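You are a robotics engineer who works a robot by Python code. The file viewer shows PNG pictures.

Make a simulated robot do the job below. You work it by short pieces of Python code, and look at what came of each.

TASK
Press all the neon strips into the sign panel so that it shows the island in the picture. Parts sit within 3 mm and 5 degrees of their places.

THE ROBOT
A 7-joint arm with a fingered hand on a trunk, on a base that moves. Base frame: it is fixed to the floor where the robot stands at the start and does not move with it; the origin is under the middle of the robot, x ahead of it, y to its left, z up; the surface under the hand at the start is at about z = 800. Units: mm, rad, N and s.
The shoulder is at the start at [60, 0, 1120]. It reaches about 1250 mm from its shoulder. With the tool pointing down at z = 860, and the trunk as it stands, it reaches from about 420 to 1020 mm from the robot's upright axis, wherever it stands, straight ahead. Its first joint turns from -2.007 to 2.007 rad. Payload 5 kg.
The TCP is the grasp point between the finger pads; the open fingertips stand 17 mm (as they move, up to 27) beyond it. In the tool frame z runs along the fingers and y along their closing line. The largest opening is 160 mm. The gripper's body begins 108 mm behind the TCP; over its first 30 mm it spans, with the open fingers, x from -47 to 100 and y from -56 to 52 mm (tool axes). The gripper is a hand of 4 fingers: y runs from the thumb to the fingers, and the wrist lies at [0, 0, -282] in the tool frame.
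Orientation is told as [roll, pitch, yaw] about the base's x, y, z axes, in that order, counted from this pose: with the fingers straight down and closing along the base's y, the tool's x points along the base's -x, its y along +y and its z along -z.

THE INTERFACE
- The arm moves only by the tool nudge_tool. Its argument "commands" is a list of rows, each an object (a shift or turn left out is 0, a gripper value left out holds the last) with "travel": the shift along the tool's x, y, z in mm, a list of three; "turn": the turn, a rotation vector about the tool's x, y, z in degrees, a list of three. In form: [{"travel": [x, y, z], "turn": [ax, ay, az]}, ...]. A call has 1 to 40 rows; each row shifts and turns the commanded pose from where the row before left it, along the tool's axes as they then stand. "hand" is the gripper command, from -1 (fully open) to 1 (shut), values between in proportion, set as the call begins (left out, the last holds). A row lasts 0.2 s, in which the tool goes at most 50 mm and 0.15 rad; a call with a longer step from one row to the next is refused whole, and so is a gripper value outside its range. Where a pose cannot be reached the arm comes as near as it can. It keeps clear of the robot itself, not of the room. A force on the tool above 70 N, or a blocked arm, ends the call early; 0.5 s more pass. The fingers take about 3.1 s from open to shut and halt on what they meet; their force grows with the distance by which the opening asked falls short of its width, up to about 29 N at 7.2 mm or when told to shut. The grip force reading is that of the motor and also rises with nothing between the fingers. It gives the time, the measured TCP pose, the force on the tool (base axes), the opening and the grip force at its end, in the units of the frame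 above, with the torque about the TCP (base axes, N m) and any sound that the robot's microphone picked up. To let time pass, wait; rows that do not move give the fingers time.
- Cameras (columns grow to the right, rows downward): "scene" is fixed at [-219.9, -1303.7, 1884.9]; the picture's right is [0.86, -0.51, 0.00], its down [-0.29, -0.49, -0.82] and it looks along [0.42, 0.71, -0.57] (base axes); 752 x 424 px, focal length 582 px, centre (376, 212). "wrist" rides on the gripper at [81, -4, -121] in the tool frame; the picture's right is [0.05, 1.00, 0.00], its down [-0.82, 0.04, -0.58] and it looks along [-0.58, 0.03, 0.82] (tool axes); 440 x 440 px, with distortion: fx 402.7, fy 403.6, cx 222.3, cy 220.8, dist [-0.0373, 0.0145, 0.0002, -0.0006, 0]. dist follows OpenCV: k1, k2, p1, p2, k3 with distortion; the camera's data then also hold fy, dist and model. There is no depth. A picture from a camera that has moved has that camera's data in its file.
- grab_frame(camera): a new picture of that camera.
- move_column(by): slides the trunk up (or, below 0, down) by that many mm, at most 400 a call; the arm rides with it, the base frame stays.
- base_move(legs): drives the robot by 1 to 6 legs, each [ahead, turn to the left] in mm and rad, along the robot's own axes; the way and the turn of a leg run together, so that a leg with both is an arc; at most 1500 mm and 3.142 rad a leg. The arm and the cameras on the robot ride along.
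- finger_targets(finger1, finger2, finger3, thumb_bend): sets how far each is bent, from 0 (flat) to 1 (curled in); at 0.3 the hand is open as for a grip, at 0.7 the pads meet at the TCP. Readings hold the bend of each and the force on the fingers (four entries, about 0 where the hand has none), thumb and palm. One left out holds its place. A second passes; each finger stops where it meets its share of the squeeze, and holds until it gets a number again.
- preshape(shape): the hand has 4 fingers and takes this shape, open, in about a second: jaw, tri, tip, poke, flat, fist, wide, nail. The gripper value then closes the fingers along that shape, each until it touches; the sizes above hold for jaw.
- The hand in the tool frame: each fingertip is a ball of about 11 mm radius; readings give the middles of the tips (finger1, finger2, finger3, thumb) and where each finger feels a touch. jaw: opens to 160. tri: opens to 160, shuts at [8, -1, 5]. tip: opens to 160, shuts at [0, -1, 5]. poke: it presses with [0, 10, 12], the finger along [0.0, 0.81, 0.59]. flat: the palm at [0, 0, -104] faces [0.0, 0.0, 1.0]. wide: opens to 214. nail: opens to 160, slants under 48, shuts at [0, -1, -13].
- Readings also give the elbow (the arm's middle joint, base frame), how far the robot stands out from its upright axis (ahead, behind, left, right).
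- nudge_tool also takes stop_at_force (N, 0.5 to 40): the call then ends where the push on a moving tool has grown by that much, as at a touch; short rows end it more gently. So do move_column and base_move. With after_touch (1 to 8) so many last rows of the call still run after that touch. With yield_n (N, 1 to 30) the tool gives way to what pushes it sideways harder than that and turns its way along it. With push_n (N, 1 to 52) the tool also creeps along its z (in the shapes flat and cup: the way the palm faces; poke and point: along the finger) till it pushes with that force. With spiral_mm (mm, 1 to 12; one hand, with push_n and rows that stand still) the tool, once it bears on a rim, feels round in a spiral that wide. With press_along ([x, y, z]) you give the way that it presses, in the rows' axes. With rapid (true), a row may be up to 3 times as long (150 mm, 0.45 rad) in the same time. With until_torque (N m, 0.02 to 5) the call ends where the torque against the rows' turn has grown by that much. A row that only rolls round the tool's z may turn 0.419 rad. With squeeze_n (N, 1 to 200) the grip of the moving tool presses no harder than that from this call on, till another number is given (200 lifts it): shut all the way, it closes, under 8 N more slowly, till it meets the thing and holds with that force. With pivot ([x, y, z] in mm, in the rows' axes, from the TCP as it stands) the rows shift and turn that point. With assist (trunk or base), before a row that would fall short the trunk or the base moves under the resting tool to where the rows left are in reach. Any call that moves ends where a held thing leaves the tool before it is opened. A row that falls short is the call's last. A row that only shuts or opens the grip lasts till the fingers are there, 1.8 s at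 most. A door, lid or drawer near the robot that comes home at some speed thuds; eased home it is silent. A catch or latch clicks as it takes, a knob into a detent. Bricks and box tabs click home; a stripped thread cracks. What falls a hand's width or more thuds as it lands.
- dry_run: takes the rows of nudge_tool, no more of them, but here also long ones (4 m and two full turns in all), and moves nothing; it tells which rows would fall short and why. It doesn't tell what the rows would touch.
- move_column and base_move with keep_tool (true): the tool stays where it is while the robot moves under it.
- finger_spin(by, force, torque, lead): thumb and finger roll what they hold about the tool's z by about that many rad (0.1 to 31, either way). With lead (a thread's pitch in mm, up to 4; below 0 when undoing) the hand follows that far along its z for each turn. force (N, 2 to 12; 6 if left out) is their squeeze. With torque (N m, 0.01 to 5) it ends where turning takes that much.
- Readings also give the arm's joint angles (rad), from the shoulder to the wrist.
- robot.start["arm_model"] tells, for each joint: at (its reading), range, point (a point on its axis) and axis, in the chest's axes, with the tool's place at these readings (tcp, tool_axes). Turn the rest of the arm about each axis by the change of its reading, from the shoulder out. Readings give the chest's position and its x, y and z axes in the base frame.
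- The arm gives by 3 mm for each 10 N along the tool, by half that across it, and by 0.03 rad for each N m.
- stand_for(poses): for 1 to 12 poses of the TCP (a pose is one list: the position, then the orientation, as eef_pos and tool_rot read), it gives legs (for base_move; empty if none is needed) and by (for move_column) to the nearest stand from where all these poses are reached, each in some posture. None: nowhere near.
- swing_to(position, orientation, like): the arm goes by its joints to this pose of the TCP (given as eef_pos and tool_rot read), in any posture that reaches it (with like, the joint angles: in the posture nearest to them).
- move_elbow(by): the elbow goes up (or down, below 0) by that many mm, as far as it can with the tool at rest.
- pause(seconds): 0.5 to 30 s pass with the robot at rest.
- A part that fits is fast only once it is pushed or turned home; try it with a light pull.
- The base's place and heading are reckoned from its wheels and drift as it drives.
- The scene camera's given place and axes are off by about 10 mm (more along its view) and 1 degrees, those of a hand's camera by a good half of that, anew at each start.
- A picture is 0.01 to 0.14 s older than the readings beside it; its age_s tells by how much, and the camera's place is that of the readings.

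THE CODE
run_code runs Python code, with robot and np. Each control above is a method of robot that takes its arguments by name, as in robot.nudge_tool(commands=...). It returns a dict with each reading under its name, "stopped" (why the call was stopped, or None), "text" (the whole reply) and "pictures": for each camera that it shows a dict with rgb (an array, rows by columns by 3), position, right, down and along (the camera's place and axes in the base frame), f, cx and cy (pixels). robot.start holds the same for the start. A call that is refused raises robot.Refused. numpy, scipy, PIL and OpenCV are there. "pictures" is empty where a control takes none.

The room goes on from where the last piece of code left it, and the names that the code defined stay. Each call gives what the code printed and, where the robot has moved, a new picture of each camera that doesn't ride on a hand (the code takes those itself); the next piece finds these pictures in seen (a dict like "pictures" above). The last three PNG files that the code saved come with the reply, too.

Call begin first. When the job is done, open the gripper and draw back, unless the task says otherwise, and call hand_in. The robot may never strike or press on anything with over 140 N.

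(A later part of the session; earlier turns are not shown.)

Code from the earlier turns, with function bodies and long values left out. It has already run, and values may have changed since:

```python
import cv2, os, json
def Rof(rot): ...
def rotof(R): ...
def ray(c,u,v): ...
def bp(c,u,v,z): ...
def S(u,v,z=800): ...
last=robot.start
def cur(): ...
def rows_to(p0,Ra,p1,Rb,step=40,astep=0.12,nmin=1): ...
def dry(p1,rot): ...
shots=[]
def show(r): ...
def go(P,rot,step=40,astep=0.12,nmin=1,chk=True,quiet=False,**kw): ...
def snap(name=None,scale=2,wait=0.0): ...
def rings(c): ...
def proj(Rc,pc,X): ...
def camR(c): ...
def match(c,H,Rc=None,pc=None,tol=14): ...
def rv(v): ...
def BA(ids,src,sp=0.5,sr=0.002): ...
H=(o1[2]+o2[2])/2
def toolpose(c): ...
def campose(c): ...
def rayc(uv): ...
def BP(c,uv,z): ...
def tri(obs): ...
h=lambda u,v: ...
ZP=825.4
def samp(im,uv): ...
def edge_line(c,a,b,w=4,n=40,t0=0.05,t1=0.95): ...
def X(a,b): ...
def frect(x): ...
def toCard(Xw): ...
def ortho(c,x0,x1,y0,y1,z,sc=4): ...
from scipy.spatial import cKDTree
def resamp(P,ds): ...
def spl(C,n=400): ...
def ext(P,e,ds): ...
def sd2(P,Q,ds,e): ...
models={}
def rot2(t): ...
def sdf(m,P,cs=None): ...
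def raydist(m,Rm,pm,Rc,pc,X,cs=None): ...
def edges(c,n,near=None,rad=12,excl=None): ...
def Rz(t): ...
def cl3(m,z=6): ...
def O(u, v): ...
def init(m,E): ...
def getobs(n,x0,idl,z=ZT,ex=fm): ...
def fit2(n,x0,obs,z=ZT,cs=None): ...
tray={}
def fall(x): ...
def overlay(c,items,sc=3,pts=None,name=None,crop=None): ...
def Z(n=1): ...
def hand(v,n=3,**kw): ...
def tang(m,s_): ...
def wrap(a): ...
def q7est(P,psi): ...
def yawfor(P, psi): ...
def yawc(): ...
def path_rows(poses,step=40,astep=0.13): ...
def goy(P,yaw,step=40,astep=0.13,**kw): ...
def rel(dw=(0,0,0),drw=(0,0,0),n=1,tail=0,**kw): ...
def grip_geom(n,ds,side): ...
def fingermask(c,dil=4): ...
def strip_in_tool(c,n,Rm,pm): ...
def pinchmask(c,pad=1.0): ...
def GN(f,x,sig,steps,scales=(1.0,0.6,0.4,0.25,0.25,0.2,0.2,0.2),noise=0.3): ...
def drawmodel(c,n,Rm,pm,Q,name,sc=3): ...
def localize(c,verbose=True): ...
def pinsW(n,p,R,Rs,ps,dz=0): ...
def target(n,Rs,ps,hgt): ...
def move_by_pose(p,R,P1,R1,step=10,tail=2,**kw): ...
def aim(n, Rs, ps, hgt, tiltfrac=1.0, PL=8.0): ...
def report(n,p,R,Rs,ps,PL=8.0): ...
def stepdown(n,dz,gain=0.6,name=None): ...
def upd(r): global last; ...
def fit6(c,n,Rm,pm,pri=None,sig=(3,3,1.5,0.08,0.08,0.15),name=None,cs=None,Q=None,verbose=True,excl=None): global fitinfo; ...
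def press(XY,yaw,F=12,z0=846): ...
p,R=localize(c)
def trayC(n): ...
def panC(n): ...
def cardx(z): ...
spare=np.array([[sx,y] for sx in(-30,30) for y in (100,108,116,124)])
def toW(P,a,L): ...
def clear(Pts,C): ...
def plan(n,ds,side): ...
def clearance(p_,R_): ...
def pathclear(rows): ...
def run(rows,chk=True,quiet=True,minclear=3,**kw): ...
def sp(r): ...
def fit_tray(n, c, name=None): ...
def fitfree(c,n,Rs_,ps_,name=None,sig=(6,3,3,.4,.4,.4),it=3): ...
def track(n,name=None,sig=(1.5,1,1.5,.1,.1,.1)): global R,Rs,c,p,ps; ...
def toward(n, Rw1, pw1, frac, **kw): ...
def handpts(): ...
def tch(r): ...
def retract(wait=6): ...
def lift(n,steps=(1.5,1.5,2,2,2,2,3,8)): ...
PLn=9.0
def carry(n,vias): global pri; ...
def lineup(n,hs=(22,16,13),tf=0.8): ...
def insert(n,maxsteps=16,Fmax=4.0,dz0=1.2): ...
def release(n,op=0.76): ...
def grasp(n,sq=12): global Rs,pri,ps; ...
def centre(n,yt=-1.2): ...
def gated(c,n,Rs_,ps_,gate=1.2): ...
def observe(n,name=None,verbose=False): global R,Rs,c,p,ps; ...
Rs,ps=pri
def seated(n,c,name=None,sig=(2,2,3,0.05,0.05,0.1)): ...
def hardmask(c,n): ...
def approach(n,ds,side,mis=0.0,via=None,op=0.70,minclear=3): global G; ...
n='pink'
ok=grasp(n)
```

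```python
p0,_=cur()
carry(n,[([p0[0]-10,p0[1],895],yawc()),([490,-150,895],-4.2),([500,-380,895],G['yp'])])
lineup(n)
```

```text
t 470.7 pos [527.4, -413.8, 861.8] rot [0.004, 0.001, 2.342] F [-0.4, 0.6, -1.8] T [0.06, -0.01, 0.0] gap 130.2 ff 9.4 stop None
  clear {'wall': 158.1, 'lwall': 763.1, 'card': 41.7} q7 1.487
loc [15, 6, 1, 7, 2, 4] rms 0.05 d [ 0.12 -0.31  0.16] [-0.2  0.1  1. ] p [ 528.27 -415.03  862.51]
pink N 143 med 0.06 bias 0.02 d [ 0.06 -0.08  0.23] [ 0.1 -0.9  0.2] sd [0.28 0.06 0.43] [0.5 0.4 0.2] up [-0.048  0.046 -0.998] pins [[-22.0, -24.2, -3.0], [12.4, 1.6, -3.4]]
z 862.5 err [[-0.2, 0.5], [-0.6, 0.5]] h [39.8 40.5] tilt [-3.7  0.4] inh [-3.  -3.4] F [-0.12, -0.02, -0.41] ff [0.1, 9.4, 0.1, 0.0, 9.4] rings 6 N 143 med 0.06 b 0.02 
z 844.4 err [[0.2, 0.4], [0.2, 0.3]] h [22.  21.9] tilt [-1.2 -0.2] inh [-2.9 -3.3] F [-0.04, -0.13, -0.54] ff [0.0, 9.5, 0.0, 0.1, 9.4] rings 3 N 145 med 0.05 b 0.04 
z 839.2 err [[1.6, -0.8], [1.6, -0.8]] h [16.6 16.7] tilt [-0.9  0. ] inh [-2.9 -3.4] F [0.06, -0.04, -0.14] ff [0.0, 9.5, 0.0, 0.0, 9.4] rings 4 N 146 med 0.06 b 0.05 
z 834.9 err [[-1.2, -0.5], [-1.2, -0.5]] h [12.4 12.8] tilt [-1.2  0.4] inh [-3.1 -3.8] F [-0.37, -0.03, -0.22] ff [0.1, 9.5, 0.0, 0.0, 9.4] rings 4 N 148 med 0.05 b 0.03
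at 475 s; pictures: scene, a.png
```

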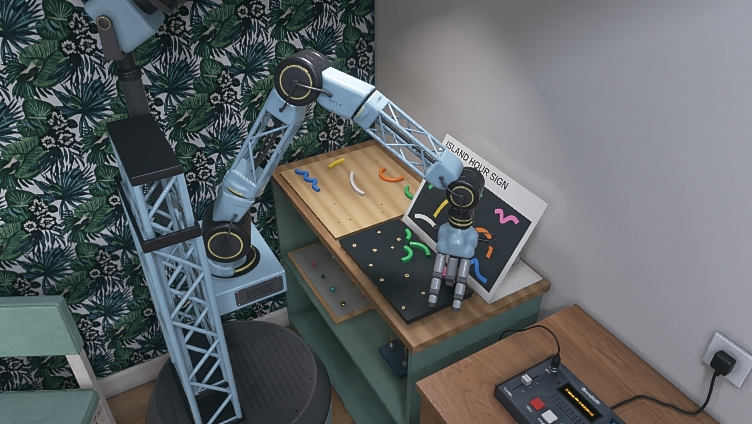

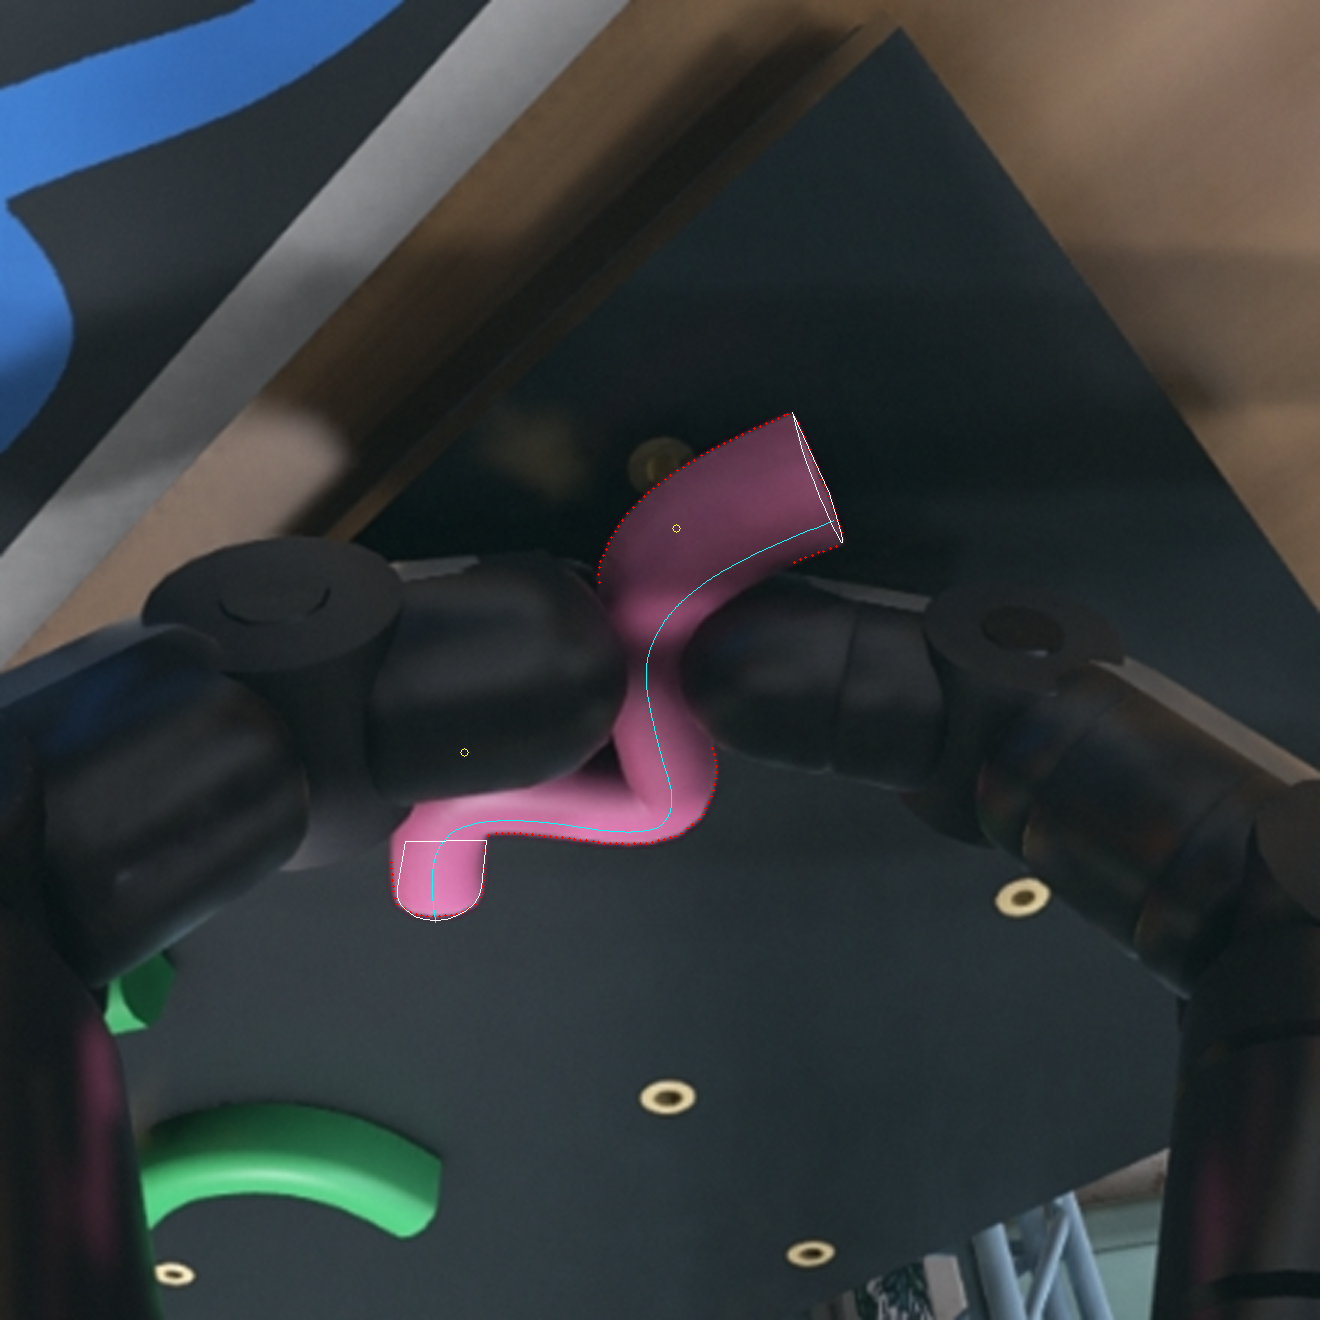

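```python
insert(n,maxsteps=22); print(tch(last))
```

```text
z 833.1 err [[-0.6, 0.4], [-0.6, 0.4]] h [10.3 10.6] tilt [-0.8  0.4] inh [-2.9 -3.4] F [0.17, -0.26, -0.18] ff [0.1, 9.6, 0.0, 0.0, 9.4] rings 4 N 148 med 0.06 b 0.06 
z 832.8 err [[0.5, -0.1], [0.5, -0.1]] h [10.3 10.8] tilt [-1.2  0.5] inh [-3.1 -3.8] F [0.02, -0.06, 0.08] ff [0.0, 9.5, 0.0, 0.1, 9.4] rings 4 N 147 med 0.04 b 0.04 
z 832.5 err [[-0.3, 0.2], [-0.3, 0.2]] h [ 9.8 10.2] tilt [-0.7  0.5] inh [-2.9 -3.5] F [-0.06, 0.15, -0.2] ff [0.0, 9.5, 0.1, 0.0, 9.4] rings 4 N 148 med 0.05 b 0.05 
z 831.1 err [[0.2, -0.1], [0.2, -0.1]] h [8.4 9. ] tilt [-1.3  0.6] inh [-2.9 -3.7] F [0.18, -0.05, 0.42] ff [0.1, 9.6, 0.0, 0.0, 9.7] rings 4 N 148 med 0.05 b 0.04 
z 830.4 err [[0.5, -0.3], [0.4, -0.3]] h [7.2 8.4] tilt [-2.   1.3] inh [-2.5 -3.9] F [0.31, -0.63, 1.61] ff [0.0, 10.2, 0.0, 0.0, 10.4] rings 4 N 145 med 0.05 b 0.04 
z 830.3 err [[0.6, -0.4], [0.4, -0.4]] h [7.3 8.5] tilt [-3.2  1.2] inh [-2.7 -4.1] F [2.04, -1.18, 2.51] ff [0.0, 10.7, 0.1, 0.0, 11.2] rings 4 N 145 med 0.05 b 0.03 
z 829.6 err [[0.4, -0.2], [0.3, -0.2]] h [6.9 8.1] tilt [-3.8  1.1] inh [-2.9 -4.3] F [2.44, -1.54, 4.85] ff [0.1, 12.2, 0.0, 0.0, 12.7] rings 3 N 145 med 0.06 b 0.02 
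force 4.75
 [-, [-1.7, 5.7, -7.9], -, [1.3, -7.9, -7.4]]
at 485 s; pictures: scene, a.png
```

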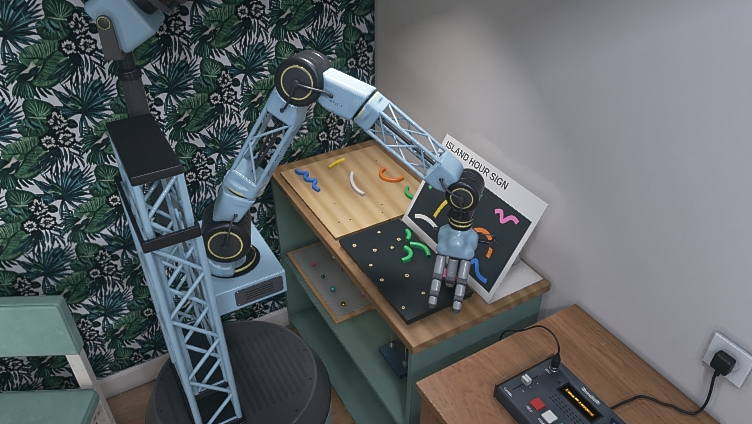

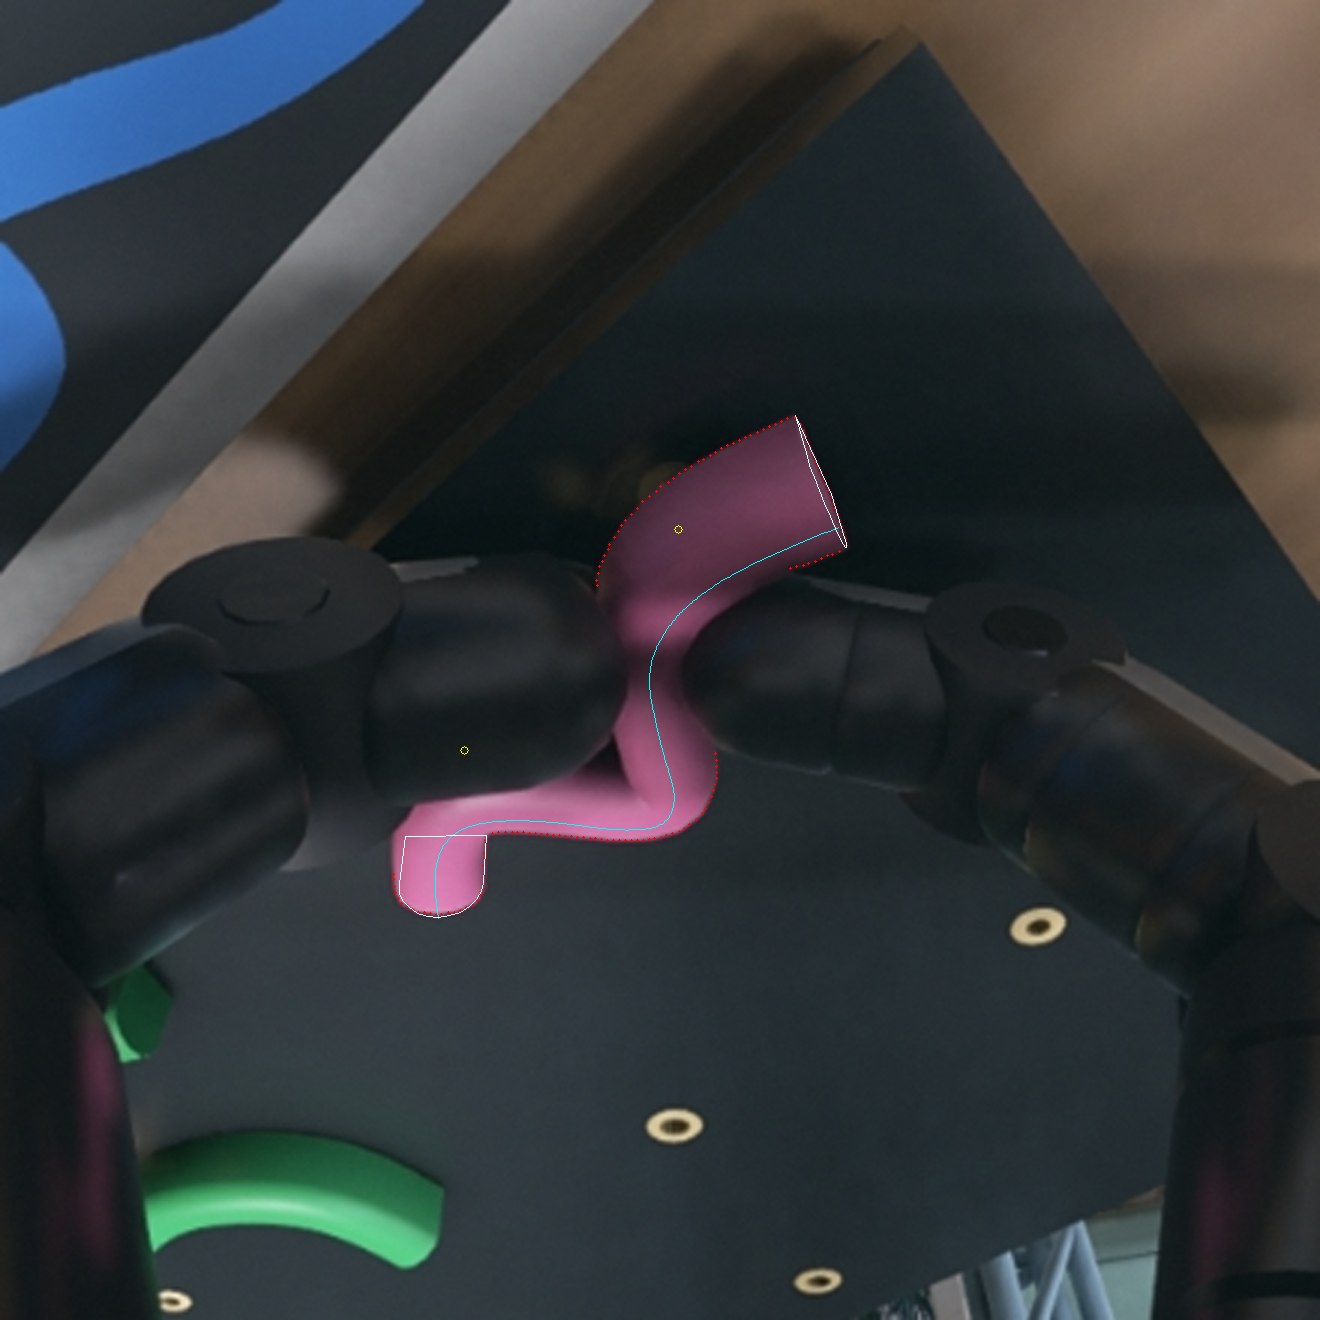

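```python
rel((0.3,-0.2,3.5),n=2,tail=4); observe(n)
def stepdown(n,dz,gain=0.6,name=None):
    hh=H[list(models[n]['holes'])]; e=pinsW(n,p,R,Rs,ps,-PLn)-hh-OFF
    a=hh[1]-hh[0]; b=a+e[1]-e[0]; dy=wrap(np.arctan2(a[1],a[0])-np.arctan2(b[1],b[0]))
    mid=pinsW(n,p,R,Rs,ps,-PLn).mean(0); dyy=gain*dy
    d=-gain*e.mean(0); d[2]=-dz; d=d+(Rz(dyy)-np.eye(3))@(p-mid)
    r=rel(d,(0,0,dyy),n=2,tail=4)
    return observe(n,name)
def insert(n,maxsteps=20,Fmax=4.0,dz0=1.2):
    hh=H[list(models[n]['holes'])]
    for k in range(maxsteps):
        e=pinsW(n,p,R,Rs,ps,-PLn)-hh-OFF; b=(pinsW(n,p,R,Rs,ps)-hh)[:,2]; F=np.array(last['mean force']); ff=last['finger forces']
        Fz=F[2]-ff[0]-ff[2]
        if Fz>Fmax or (Fz>1.3 and b.max()>6.8): print('force',Fz); return False
        if last['stopped']: return False
        if b.max()>6.5:
            err=np.abs(e[:,:2]).max(); dz=dz0 if (b.min()>12 or err<0.45 or b.max()<8.0) else 0.15
            e,b=stepdown(n,dz,gain=0.5 if b.max()>8.0 else 0.3,name='a')
        else:
            d=np.clip(F*0.2,-0.5,0.5)*(np.abs(F)>0.5); d[2]=-dz0
            rel(d,n=2,tail=4); e,b=observe(n,'a')
    return True
OFF=np.array([-0.35,0.25,0])
lineup(n,(11.5,),tf=0.9)
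insert(n,maxsteps=22); print(tch(last))
```

```text
z 830.7 err [[-0.4, -0.3], [-0.6, -0.3]] h [7.3 8.8] tilt [-3.5  1.6] inh [-2.2 -3.9] F [2.23, 0.68, 0.29] ff [0.0, 9.3, 0.0, 0.0, 11.8] rings 3 N 144 med 0.05 b 0.04 
z 833.7 err [[-0.3, -0.9], [-0.6, -1.0]] h [10.9 11.4] tilt [-0.9  0.7] inh [-2.3 -4. ] F [0.29, 0.13, -0.24] ff [0.0, 9.6, 0.0, 0.0, 9.9] rings 4 N 146 med 0.05 b 0.03 
z 834.6 err [[0.5, -0.4], [0.6, -0.3]] h [11.9 12.3] tilt [-0.7  0.5] inh [-2.3 -4.1] F [0.04, -0.13, 0.01] ff [0.0, 9.6, 0.0, 0.0, 9.9] rings 4 N 144 med 0.05 b 0.05 
z 834.5 err [[-0.3, -0.0], [-0.2, 0.0]] h [11.7 12. ] tilt [-0.5  0.4] inh [-2.2 -3.9] F [0.06, 0.42, -0.24] ff [0.0, 9.6, 0.0, 0.1, 10.0] rings 4 N 145 med 0.05 b 0.05 
z 833.0 err [[-0.9, 0.5], [-0.8, 0.5]] h [10.2 10.6] tilt [-0.5  0.5] inh [-2.3 -4. ] F [-0.22, 0.27, -0.4] ff [0.0, 9.6, 0.0, 0.0, 9.8] rings 4 N 145 med 0.05 b 0.04 
z 833.0 err [[-0.9, 0.5], [-0.8, 0.5]] h [10.2 10.6] tilt [-0.5  0.5] inh [-2.3 -4. ] F [0.08, 0.02, -0.38] ff [0.1, 9.6, 0.1, 0.1, 9.8] rings 4 N 145 med 0.06 b 0.04 
z 832.6 err [[-0.2, 0.2], [-0.2, 0.2]] h [ 9.7 10.1] tilt [-0.4  0.5] inh [-2.2 -3.9] F [-0.19, 0.26, -0.37] ff [0.1, 9.6, 0.0, 0.1, 9.8] rings 4 N 143 med 0.05 b 0.05 
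z 831.9 err [[0.5, 0.7], [0.6, 0.8]] h [8.8 9.7] tilt [-1.2  1. ] inh [-2.  -4.2] F [-0.33, -0.22, 1.46] ff [0.1, 10.4, 0.0, 0.0, 10.4] rings 4 N 143 med 0.05 b 0.05 
force 1.3599999999999999
 [-, [-1.5, 5.1, -7.2], -, [0.6, -6.6, -8.1]]
at 495 s; pictures: scene, a.png
```

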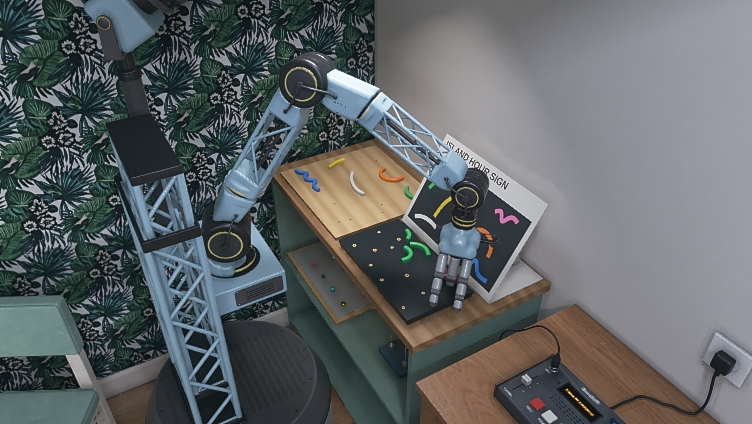

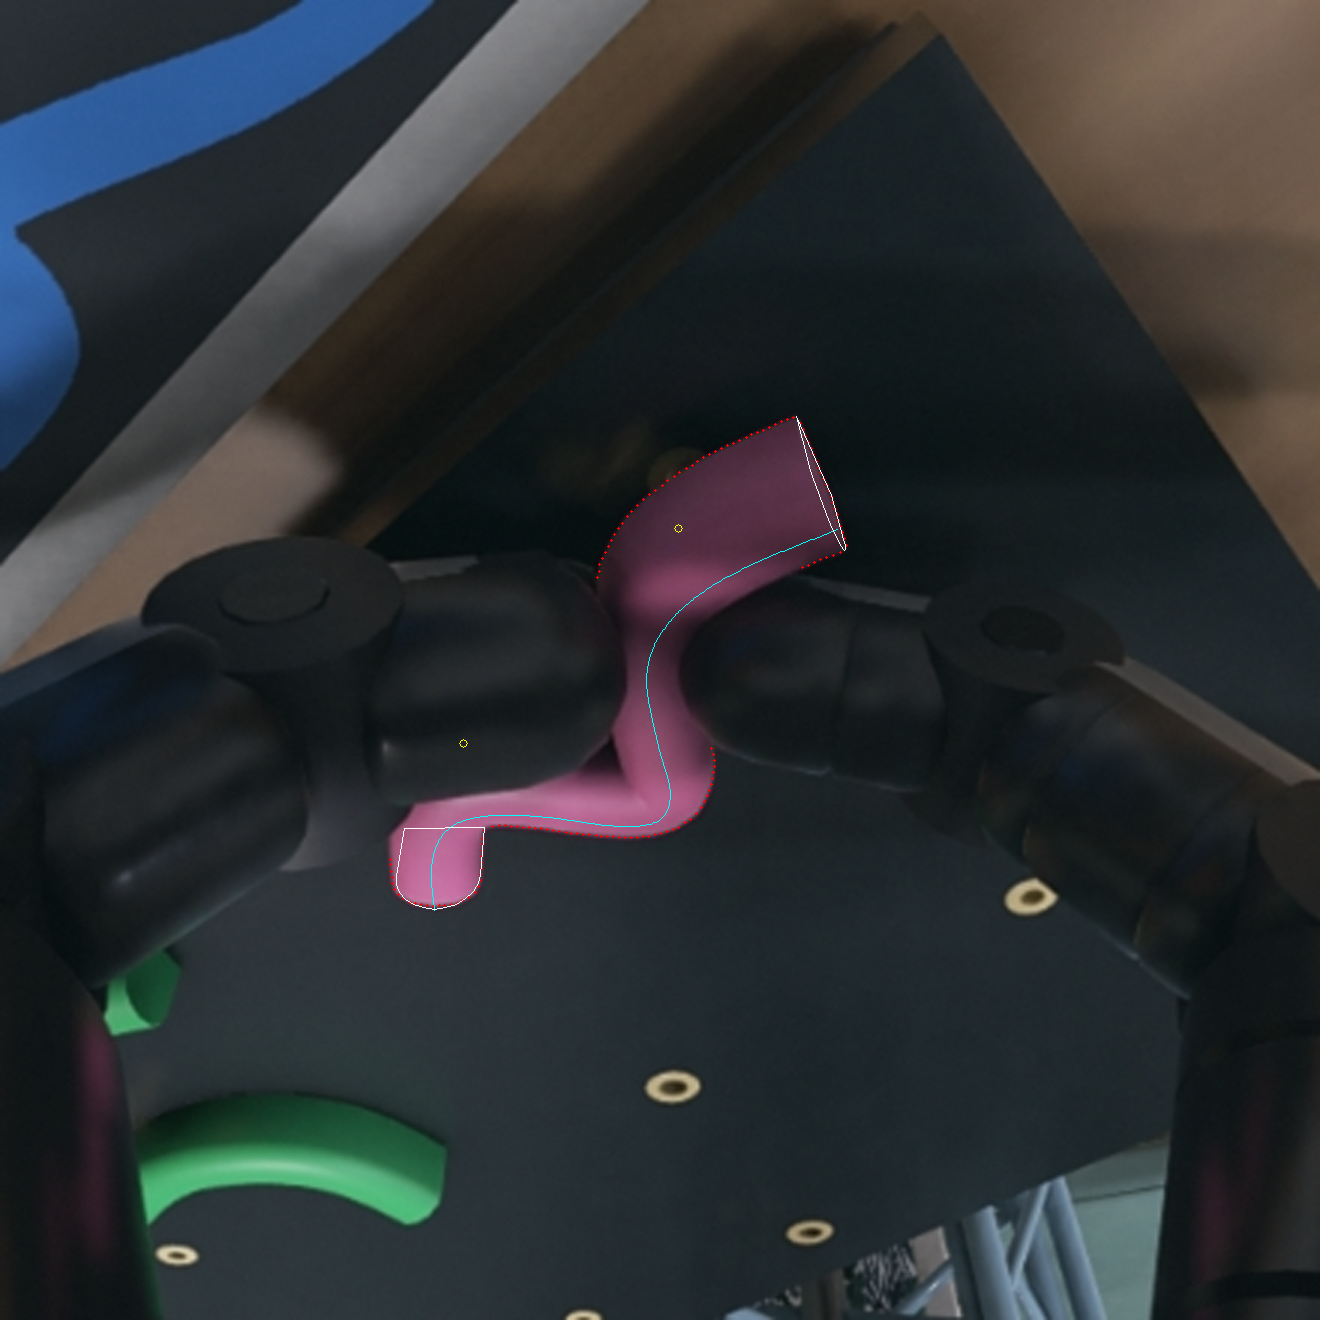

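```python
OFF=np.array([0.6,-0.55,0])
rel((0,0,2.0),n=2,tail=4); observe(n)
def insert(n,maxsteps=24,Fmax=4.0,dz0=1.2,hin=10.0):
    hh=H[list(models[n]['holes'])]
    for k in range(maxsteps):
        e=pinsW(n,p,R,Rs,ps,-PLn)-hh-OFF; b=(pinsW(n,p,R,Rs,ps)-hh)[:,2]; F=np.array(last['mean force']); ff=last['finger forces']
        Fz=F[2]-ff[0]-ff[2]
        if Fz>Fmax or (Fz>2.2 and b.max()>6.8): print('force',Fz); return False
        if last['stopped']: return False
        if b.max()>hin-1.2 and Fz<0.8:
            err=np.abs(e[:,:2]).max(); dz=dz0 if b.min()>12.5 else 0.8 if err<0.45 else 0.1
            e,b=stepdown(n,dz,gain=0.45,name='a')
        else:
            d=np.clip(F*0.2,-0.5,0.5)*(np.abs(F)>0.4); d[2]=-dz0 if Fz<0.8 or b.max()<6 else -0.5
            rel(d,n=2,tail=4); e,b=observe(n,'a')
    return True
insert(n,maxsteps=26); print(tch(last))
```

```text
z 833.2 err [[0.8, 0.6], [0.8, 0.6]] h [10.3 10.8] tilt [-0.6  0.6] inh [-2.2 -4. ] F [0.09, -0.06, 0.08] ff [0.0, 9.6, 0.0, 0.0, 9.9] rings 4 N 144 med 0.05 b 0.05 
z 833.2 err [[0.8, 0.6], [0.8, 0.7]] h [10.2 10.7] tilt [-0.6  0.6] inh [-2.1 -3.9] F [-0.05, 0.4, 0.1] ff [0.1, 9.7, 0.0, 0.1, 9.9] rings 4 N 144 med 0.06 b 0.06 
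z 833.7 err [[-0.2, -0.3], [-0.2, -0.3]] h [10.8 11.3] tilt [-0.5  0.5] inh [-2.1 -3.9] F [0.0, -0.43, -0.26] ff [0.0, 9.7, 0.1, 0.0, 9.9] rings 4 N 145 med 0.05 b 0.05 
z 833.7 err [[-0.2, -0.3], [-0.2, -0.3]] h [10.8 11.2] tilt [-0.5  0.5] inh [-2.1 -3.9] F [0.32, -0.3, -0.27] ff [0.1, 9.6, 0.0, 0.0, 9.9] rings 4 N 145 med 0.06 b 0.06 
z 833.7 err [[-0.2, -0.3], [-0.2, -0.3]] h [10.8 11.2] tilt [-0.5  0.5] inh [-2.1 -3.9] F [-0.03, -0.02, 0.23] ff [0.1, 9.7, 0.0, 0.0, 9.9] rings 4 N 143 med 0.06 b 0.06 
z 833.4 err [[1.3, -0.0], [1.3, -0.0]] h [10.5 10.9] tilt [-0.5  0.5] inh [-2.1 -3.9] F [0.04, 0.0, -0.44] ff [0.1, 9.7, 0.0, 0.0, 9.9] rings 4 N 143 med 0.07 b 0.07 
z 833.2 err [[0.7, -0.7], [0.7, -0.7]] h [10.3 10.8] tilt [-0.5  0.6] inh [-2.1 -4. ] F [0.05, -0.11, -0.16] ff [0.0, 9.7, 0.0, 0.0, 9.9] rings 4 N 144 med 0.06 b 0.06 
z 831.7 err [[0.1, -0.4], [0.1, -0.4]] h [8.8 9.2] tilt [-0.5  0.5] inh [-2.1 -3.9] F [-0.24, -0.24, -0.28] ff [0.1, 9.7, 0.0, 0.1, 9.9] rings 4 N 144 med 0.05 b 0.05 
z 831.7 err [[0.1, -0.4], [0.1, -0.4]] h [8.8 9.2] tilt [-0.6  0.6] inh [-2.2 -4. ] F [0.08, -0.05, -0.11] ff [0.0, 9.7, 0.0, 0.0, 9.9] rings 4 N 144 med 0.05 b 0.05 
z 832.0 err [[1.6, -0.3], [1.2, -0.3]] h [9.1 9.6] tilt [-0.6  0.6] inh [-2.2 -4. ] F [0.09, 0.11, -0.45] ff [0.1, 9.8, 0.0, 0.0, 9.9] rings 4 N 144 med 0.05 b 0.05 
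z 831.1 err [[1.1, -1.0], [1.0, -1.0]] h [8.2 8.8] tilt [-0.8  0.7] inh [-2.2 -4. ] F [-0.25, 0.01, -0.36] ff [0.1, 9.7, 0.0, 0.0, 9.9] rings 4 N 145 med 0.05 b 0.05 
z 831.9 err [[0.4, -0.6], [0.3, -0.6]] h [9.  9.6] tilt [-0.7  0.7] inh [-2.2 -4. ] F [-0.26, -0.49, -0.25] ff [0.0, 9.6, 0.0, 0.0, 9.9] rings 4 N 144 med 0.05 b 0.05 
z 831.1 err [[0.7, -0.7], [0.6, -0.7]] h [8.1 8.7] tilt [-0.7  0.7] inh [-2.1 -3.9] F [-0.09, -0.19, -0.07] ff [0.0, 9.7, 0.1, 0.0, 9.9] rings 4 N 145 med 0.05 b 0.05 
z 829.8 err [[0.8, -0.7], [0.7, -0.7]] h [6.8 7.3] tilt [-0.7  0.6] inh [-2.1 -3.8] F [0.51, 0.08, -0.07] ff [0.0, 9.6, 0.1, 0.0, 10.0] rings 4 N 144 med 0.05 b 0.05 
z 828.8 err [[0.9, -0.8], [0.9, -0.8]] h [5.9 6.3] tilt [-0.5  0.5] inh [-2.2 -3.8] F [0.27, 0.25, -0.36] ff [0.1, 9.6, 0.0, 0.0, 9.8] rings 4 N 144 med 0.06 b 0.03 
z 828.2 err [[0.8, -0.9], [0.8, -0.9]] h [5.1 6. ] tilt [-1.5  1. ] inh [-1.9 -4. ] F [2.03, -1.29, 1.25] ff [0.0, 10.2, 0.0, 0.0, 10.9] rings 4 N 141 med 0.06 b 0.03 
z 826.4 err [[0.6, -0.7], [0.5, -0.7]] h [3.4 3.6] tilt [-0.5  0.2] inh [-2.1 -3.6] F [-0.58, -2.52, 0.42] ff [0.0, 11.1, 0.1, 0.1, 8.7] rings 4 N 144 med 0.06 b 0.02 
z 824.0 err [[0.5, -0.9], [0.8, -0.8]] h [1.  1.7] tilt [-0.4  0.8] inh [-2.1 -4.1] F [-0.43, -0.32, 0.45] ff [0.0, 9.9, 0.0, 0.0, 9.8] rings 3 N 131 med 0.08 b -0.03 
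   >> heard: snap
z 824.0 err [[0.1, -0.9], [0.4, -0.8]] h [0.9 1.5] tilt [-0.2  0.8] inh [-2.  -3.9] F [-0.18, 2.44, 3.3] ff [0.0, 10.3, 0.0, 0.0, 12.2] rings 3 N 135 med 0.07 b -0.04 
z 823.9 err [[-0.1, -0.7], [0.1, -0.6]] h [0.7 1.2] tilt [-0.2  0.6] inh [-1.9 -3.6] F [-0.43, 1.29, 5.5] ff [0.1, 11.7, 0.0, 0.0, 12.1] rings 3 N 137 med 0.08 b -0.01 
force 5.4
 [-, [-1.2, 4.9, -5.5], -, [-0.3, -7.6, -8.1]]
at 521 s; pictures: scene, a.png
```

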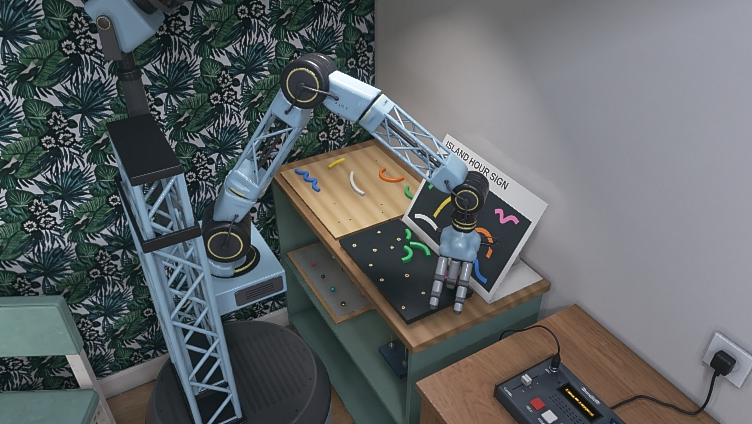

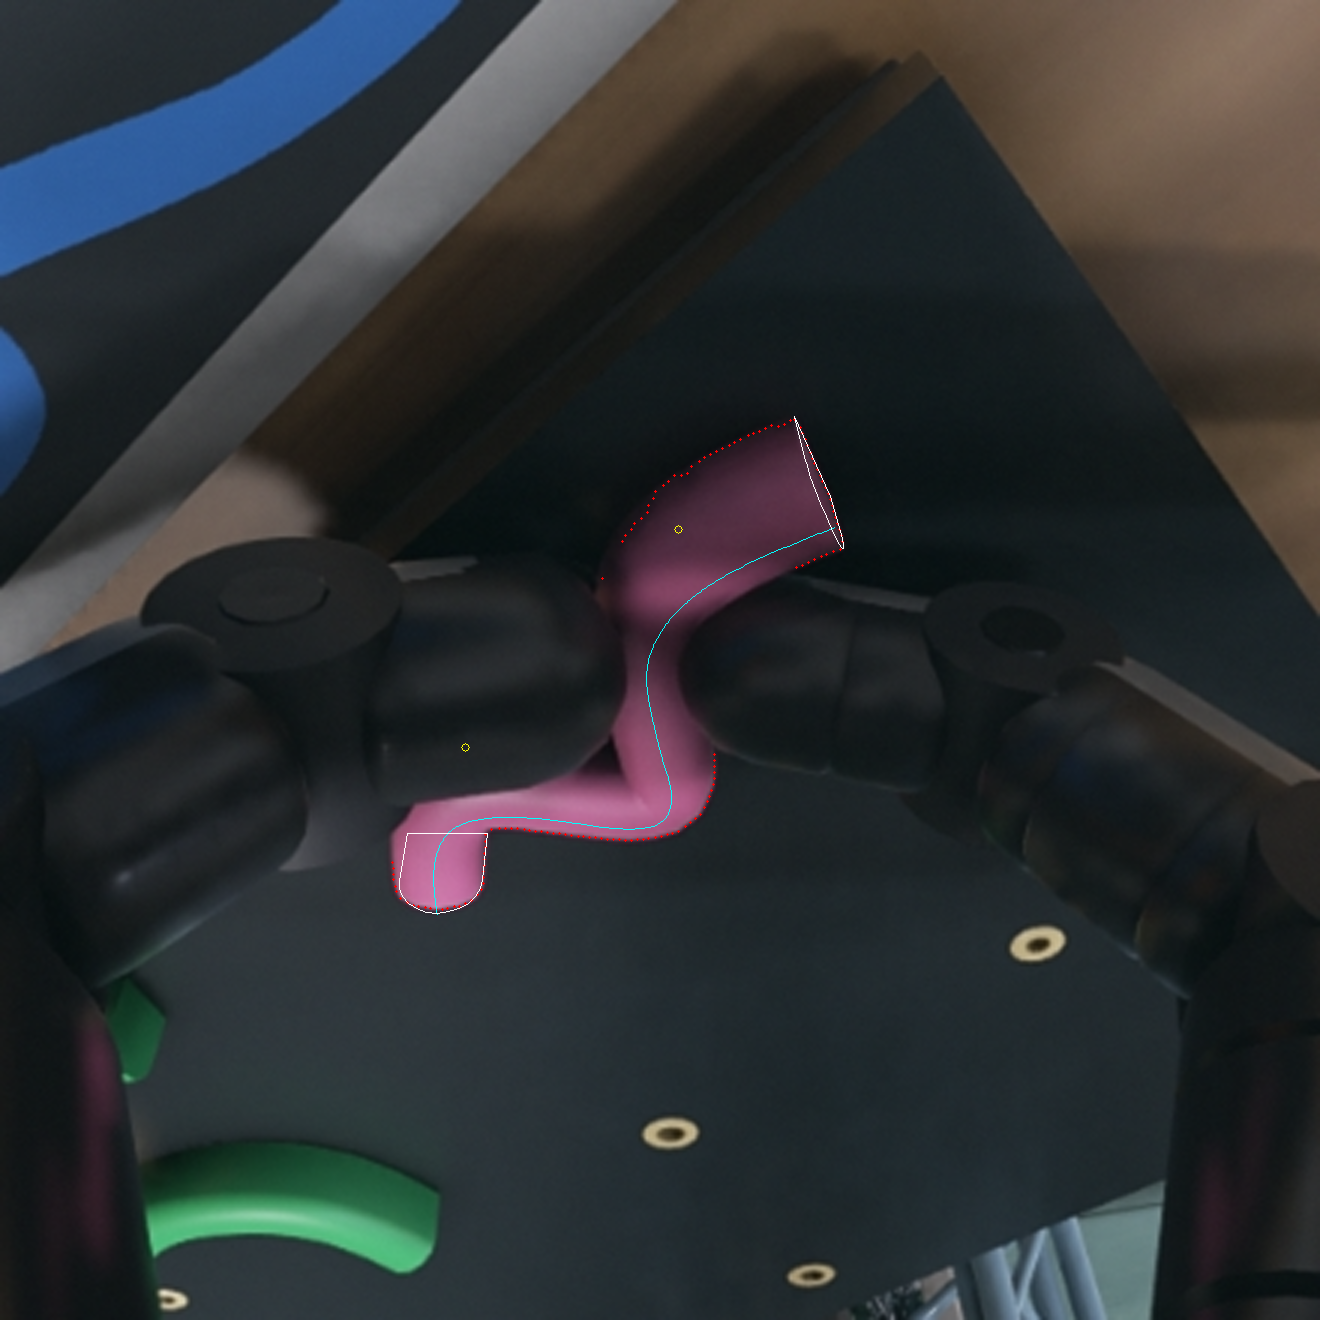

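```python
release(n); OFF=np.zeros(3)
r=upd(robot.pause(seconds=1)); print(r['fingertips'])
def opt(n_,ds,side,mis):
    g,Pt,yt,Pp,yp=grip_geom(n_,ds,side); m=models[n_]
    a=clearance(np.r_[Pt,811],Rof([0,0,yt+mis])); b=clearance(np.r_[Pp,824],Rof([0,0,yp+mis]))
    Rg=Rof([0,0,yp+mis]); com=Rg.T@np.r_[m['C'].mean(0)-g,0]; pn=np.c_[m['pins']-g,[0,0]]@Rg
    print(n_,ds,side,mis,'q7 %.2f %.2f'%(q7est(Pt,yt+mis),q7est(Pp,yp+mis)),'pick',{k:round(float(v)) for k,v in a.items() if v<30},toW(Pt,yt+mis,spare[[3,7]]).round().tolist(),'place',{k:round(float(v)) for k,v in b.items() if v<30},toW(Pp,yp+mis,spare[[3,7]]).round().tolist(),'com',com[:2].round(),'pins',pn[:,:2].round().tolist())
for ds in (12,14,16,18):
    for mis in (0,0.05,0.1): opt('gL',ds,1,mis)
for ds in (-20,-14,-8,0,8,14):
    for mis in (0,0.1,-0.1): opt('orange',ds,1,mis)
for ds in (-24,-20,0,20,24): opt('orange',ds,0,0)
```

```text
open 20.5 [0.0, 0.0, 0.0, 0.0, 3.0, 0.0] [-0.78, 0.43, 2.1]
t 524.9 pos [530.3, -414.8, 848.2] rot [0.053, -0.076, 2.354] F [0.2, 0.1, -0.1] T [0.0, 0.0, -0.02] gap 19.5 ff 0.1 stop None
loc [6, 1, 7, 2, 4] rms 0.04 d [-0.62 -0.09  0.1 ] [-0.7 -0.6  0.6] p [ 529.28 -415.85  848.94]
pink base - socket [[-0.2, -0.4, 0.7], [-0.0, -0.4, 1.2]] tilt [0.2 0.6] 144
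[[30.2, 124.7, -15.4], [-0.1, 19.4, -10.6], [-30.4, 123.4, -13.8], [-0.5, -23.1, -14.4]]
gL 12 1 0 q7 2.86 -1.11 pick {'card': 0} [[530.0, -20.0], [545.0, -78.0]] place {'card': 1} [[601.0, -82.0], [558.0, -40.0]] com [-9. -9.] pins [[-40.0, -23.0], [24.0, -5.0]]
gL 12 1 0.05 q7 2.81 -1.16 pick {'card': 0} [[531.0, -27.0], [549.0, -84.0]] place {'card': 6} [[597.0, -77.0], [553.0, -36.0]] com [ -9. -10.] pins [[-39.0, -25.0], [24.0, -4.0]]
gL 12 1 0.1 q7 2.76 -1.21 pick {'card': 0} [[531.0, -33.0], [552.0, -89.0]] place {'card': 11} [[593.0, -72.0], [547.0, -33.0]] com [ -8. -10.] pins [[-38.0, -27.0], [24.0, -3.0]]
gL 14 1 0 q7 2.81 -1.15 pick {'card': 0} [[531.0, -28.0], [549.0, -85.0]] place {'card': 7} [[596.0, -76.0], [552.0, -35.0]] com [-11. -10.] pins [[-41.0, -25.0], [22.0, -4.0]]
gL 14 1 0.05 q7 2.76 -1.20 pick {'card': 0} [[532.0, -34.0], [552.0, -90.0]] place {'card': 12} [[593.0, -71.0], [547.0, -33.0]] com [-11. -10.] pins [[-40.0, -27.0], [22.0, -3.0]]
gL 14 1 0.1 q7 2.71 -1.25 pick {'card': 0} [[533.0, -40.0], [556.0, -96.0]] place {'card': 17} [[589.0, -66.0], [541.0, -30.0]] com [-10. -11.] pins [[-38.0, -29.0], [23.0, -2.0]]
gL 16 1 0 q7 2.77 -1.19 pick {'card': 0} [[532.0, -35.0], [552.0, -91.0]] place {'card': 12} [[592.0, -71.0], [546.0, -32.0]] com [-13. -10.] pins [[-42.0, -26.0], [20.0, -3.0]]
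gL 16 1 0.05 q7 2.72 -1.24 pick {'card': 0} [[533.0, -41.0], [556.0, -97.0]] place {'card': 17} [[588.0, -66.0], [540.0, -29.0]] com [-12. -11.] pins [[-41.0, -28.0], [21.0, -2.0]]
gL 16 1 0.1 q7 2.67 -1.29 pick {'card': 0} [[534.0, -47.0], [559.0, -102.0]] place {'card': 23} [[584.0, -61.0], [534.0, -27.0]] com [-12. -11.] pins [[-39.0, -30.0], [21.0, -1.0]]
gL 18 1 0 q7 2.73 -1.23 pick {'card': 0} [[533.0, -41.0], [555.0, -97.0]] place {'card': 18} [[587.0, -66.0], [540.0, -28.0]] com [-14. -11.] pins [[-43.0, -28.0], [18.0, -3.0]]
gL 18 1 0.05 q7 2.68 -1.28 pick {'card': 0} [[534.0, -48.0], [559.0, -102.0]] place {'card': 23} [[583.0, -61.0], [534.0, -26.0]] com [-14. -11.] pins [[-41.0, -30.0], [19.0, -2.0]]
gL 18 1 0.1 q7 2.63 -1.33 pick {'card': 0} [[536.0, -54.0], [563.0, -107.0]] place {'card': 29} [[579.0, -56.0], [528.0, -24.0]] com [-13. -12.] pins [[-40.0, -32.0], [19.0, -1.0]]
orange -20 1 0 q7 -0.54 1.96 pick {'wall': 3} [[764.0, 162.0], [724.0, 207.0]] place {} [[335.0, -384.0], [362.0, -438.0]] com [12. 20.] pins [[-27.0, 10.0], [43.0, 45.0]]
orange -20 1 0.1 q7 -0.64 1.86 pick {'wall': 9} [[757.0, 173.0], [714.0, 214.0]] place {} [[339.0, -396.0], [370.0, -447.0]] com [10. 21.] pins [[-28.0, 7.0], [39.0, 49.0]]
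orange -20 1 -0.1 q7 -0.44 2.06 pick {'wall': -2} [[769.0, 151.0], [734.0, 200.0]] place {} [[333.0, -371.0], [354.0, -427.0]] com [14. 18.] pins [[-26.0, 13.0], [48.0, 40.0]]
orange -14 1 0 q7 -0.41 2.08 pick {'wall': 0} [[767.0, 152.0], [733.0, 202.0]] place {} [[335.0, -373.0], [354.0, -430.0]] com [ 8. 18.] pins [[-32.0, 14.0], [43.0, 39.0]]
orange -14 1 0.1 q7 -0.51 1.98 pick {'wall': 5} [[762.0, 164.0], [724.0, 210.0]] place {} [[337.0, -386.0], [362.0, -440.0]] com [ 6. 19.] pins [[-33.0, 11.0], [39.0, 43.0]]
orange -14 1 -0.1 q7 -0.31 2.18 pick {'wall': -4} [[770.0, 140.0], [742.0, 193.0]] place {} [[335.0, -360.0], [348.0, -419.0]] com [10. 17.] pins [[-30.0, 17.0], [46.0, 35.0]]
orange -8 1 0 q7 -0.27 2.20 pick {'wall': -1} [[768.0, 142.0], [741.0, 195.0]] place {} [[336.0, -363.0], [348.0, -422.0]] com [ 5. 18.] pins [[-36.0, 18.0], [41.0, 34.0]]
orange -8 1 0.1 q7 -0.37 2.10 pick {'wall': 2} [[765.0, 154.0], [733.0, 205.0]] place {} [[337.0, -375.0], [354.0, -433.0]] com [ 3. 18.] pins [[-37.0, 14.0], [38.0, 38.0]]
orange -8 1 -0.1 q7 -0.17 2.30 pick {'wall': -3} [[770.0, 129.0], [749.0, 185.0]] place {} [[338.0, -350.0], [343.0, -410.0]] com [ 6. 17.] pins [[-34.0, 22.0], [45.0, 29.0]]
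orange 0 1 0 q7 -0.05 2.40 pick {'wall': -2} [[769.0, 124.0], [753.0, 182.0]] place {} [[341.0, -345.0], [341.0, -405.0]] com [ 0. 17.] pins [[-39.0, 26.0], [39.0, 25.0]]
orange 0 1 0.1 q7 -0.15 2.30 pick {'wall': -1} [[768.0, 136.0], [747.0, 193.0]] place {} [[338.0, -358.0], [344.0, -417.0]] com [-2. 17.] pins [[-42.0, 22.0], [37.0, 29.0]]
orange 0 1 -0.1 q7 0.05 2.50 pick {'wall': -1} [[768.0, 111.0], [759.0, 170.0]] place {} [[344.0, -333.0], [338.0, -393.0]] com [ 2. 17.] pins [[-36.0, 29.0], [42.0, 21.0]]
orange 8 1 0 q7 0.16 2.59 pick {'wall': 2} [[765.0, 106.0], [762.0, 166.0]] place {} [[348.0, -329.0], [336.0, -388.0]] com [-4. 18.] pins [[-41.0, 34.0], [36.0, 18.0]]
orange 8 1 0.1 q7 0.06 2.49 pick {'wall': 0} [[767.0, 119.0], [758.0, 178.0]] place {} [[344.0, -341.0], [337.0, -400.0]] com [-6. 17.] pins [[-44.0, 29.0], [34.0, 21.0]]
orange 8 1 -0.1 q7 0.26 2.69 pick {'wall': 1} [[762.0, 94.0], [765.0, 154.0]] place {} [[355.0, -318.0], [337.0, -375.0]] com [-3. 18.] pins [[-38.0, 38.0], [37.0, 14.0]]
orange 14 1 0 q7 0.29 2.69 pick {'wall': 1} [[762.0, 98.0], [765.0, 158.0]] place {} [[354.0, -322.0], [335.0, -379.0]] com [-8. 18.] pins [[-43.0, 39.0], [32.0, 14.0]]
orange 14 1 0.1 q7 0.19 2.59 pick {'wall': 2} [[765.0, 110.0], [762.0, 170.0]] place {} [[348.0, -333.0], [335.0, -391.0]] com [-10.  17.] pins [[-47.0, 34.0], [30.0, 17.0]]
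orange 14 1 -0.1 q7 0.39 2.79 pick {'wall': -1} [[758.0, 86.0], [767.0, 145.0]] place {} [[361.0, -311.0], [337.0, -366.0]] com [-7. 19.] pins [[-39.0, 43.0], [33.0, 11.0]]
orange -24 0 0 q7 2.50 -1.27 pick {} [[546.0, 32.0], [589.0, -10.0]] place {'card': -1} [[580.0, -314.0], [549.0, -263.0]] com [-14. -21.] pins [[24.0, -8.0], [-43.0, -48.0]]
orange -20 0 0 q7 2.60 -1.18 pick {} [[537.0, 44.0], [577.0, -1.0]] place {'card': -5} [[585.0, -329.0], [558.0, -275.0]] com [-12. -20.] pins [[27.0, -10.0], [-43.0, -45.0]]
orange 0 0 0 q7 3.09 -0.74 pick {} [[513.0, 118.0], [529.0, 60.0]] place {'card': -8} [[589.0, -406.0], [589.0, -346.0]] com [ -0. -17.] pins [[39.0, -26.0], [-39.0, -25.0]]
orange 20 0 0 q7 -2.72 -0.33 pick {} [[524.0, 193.0], [513.0, 134.0]] place {'card': -5} [[559.0, -476.0], [585.0, -422.0]] com [ 12. -20.] pins [[44.0, -44.0], [-27.0, -10.0]]
orange 24 0 0 q7 -2.61 -0.23 pick {} [[531.0, 208.0], [514.0, 151.0]] place {'card': 0} [[548.0, -489.0], [579.0, -438.0]] com [ 14. -21.] pins [[43.0, -49.0], [-24.0, -8.0]]
at 527 s; pictures: scene, c.png
```

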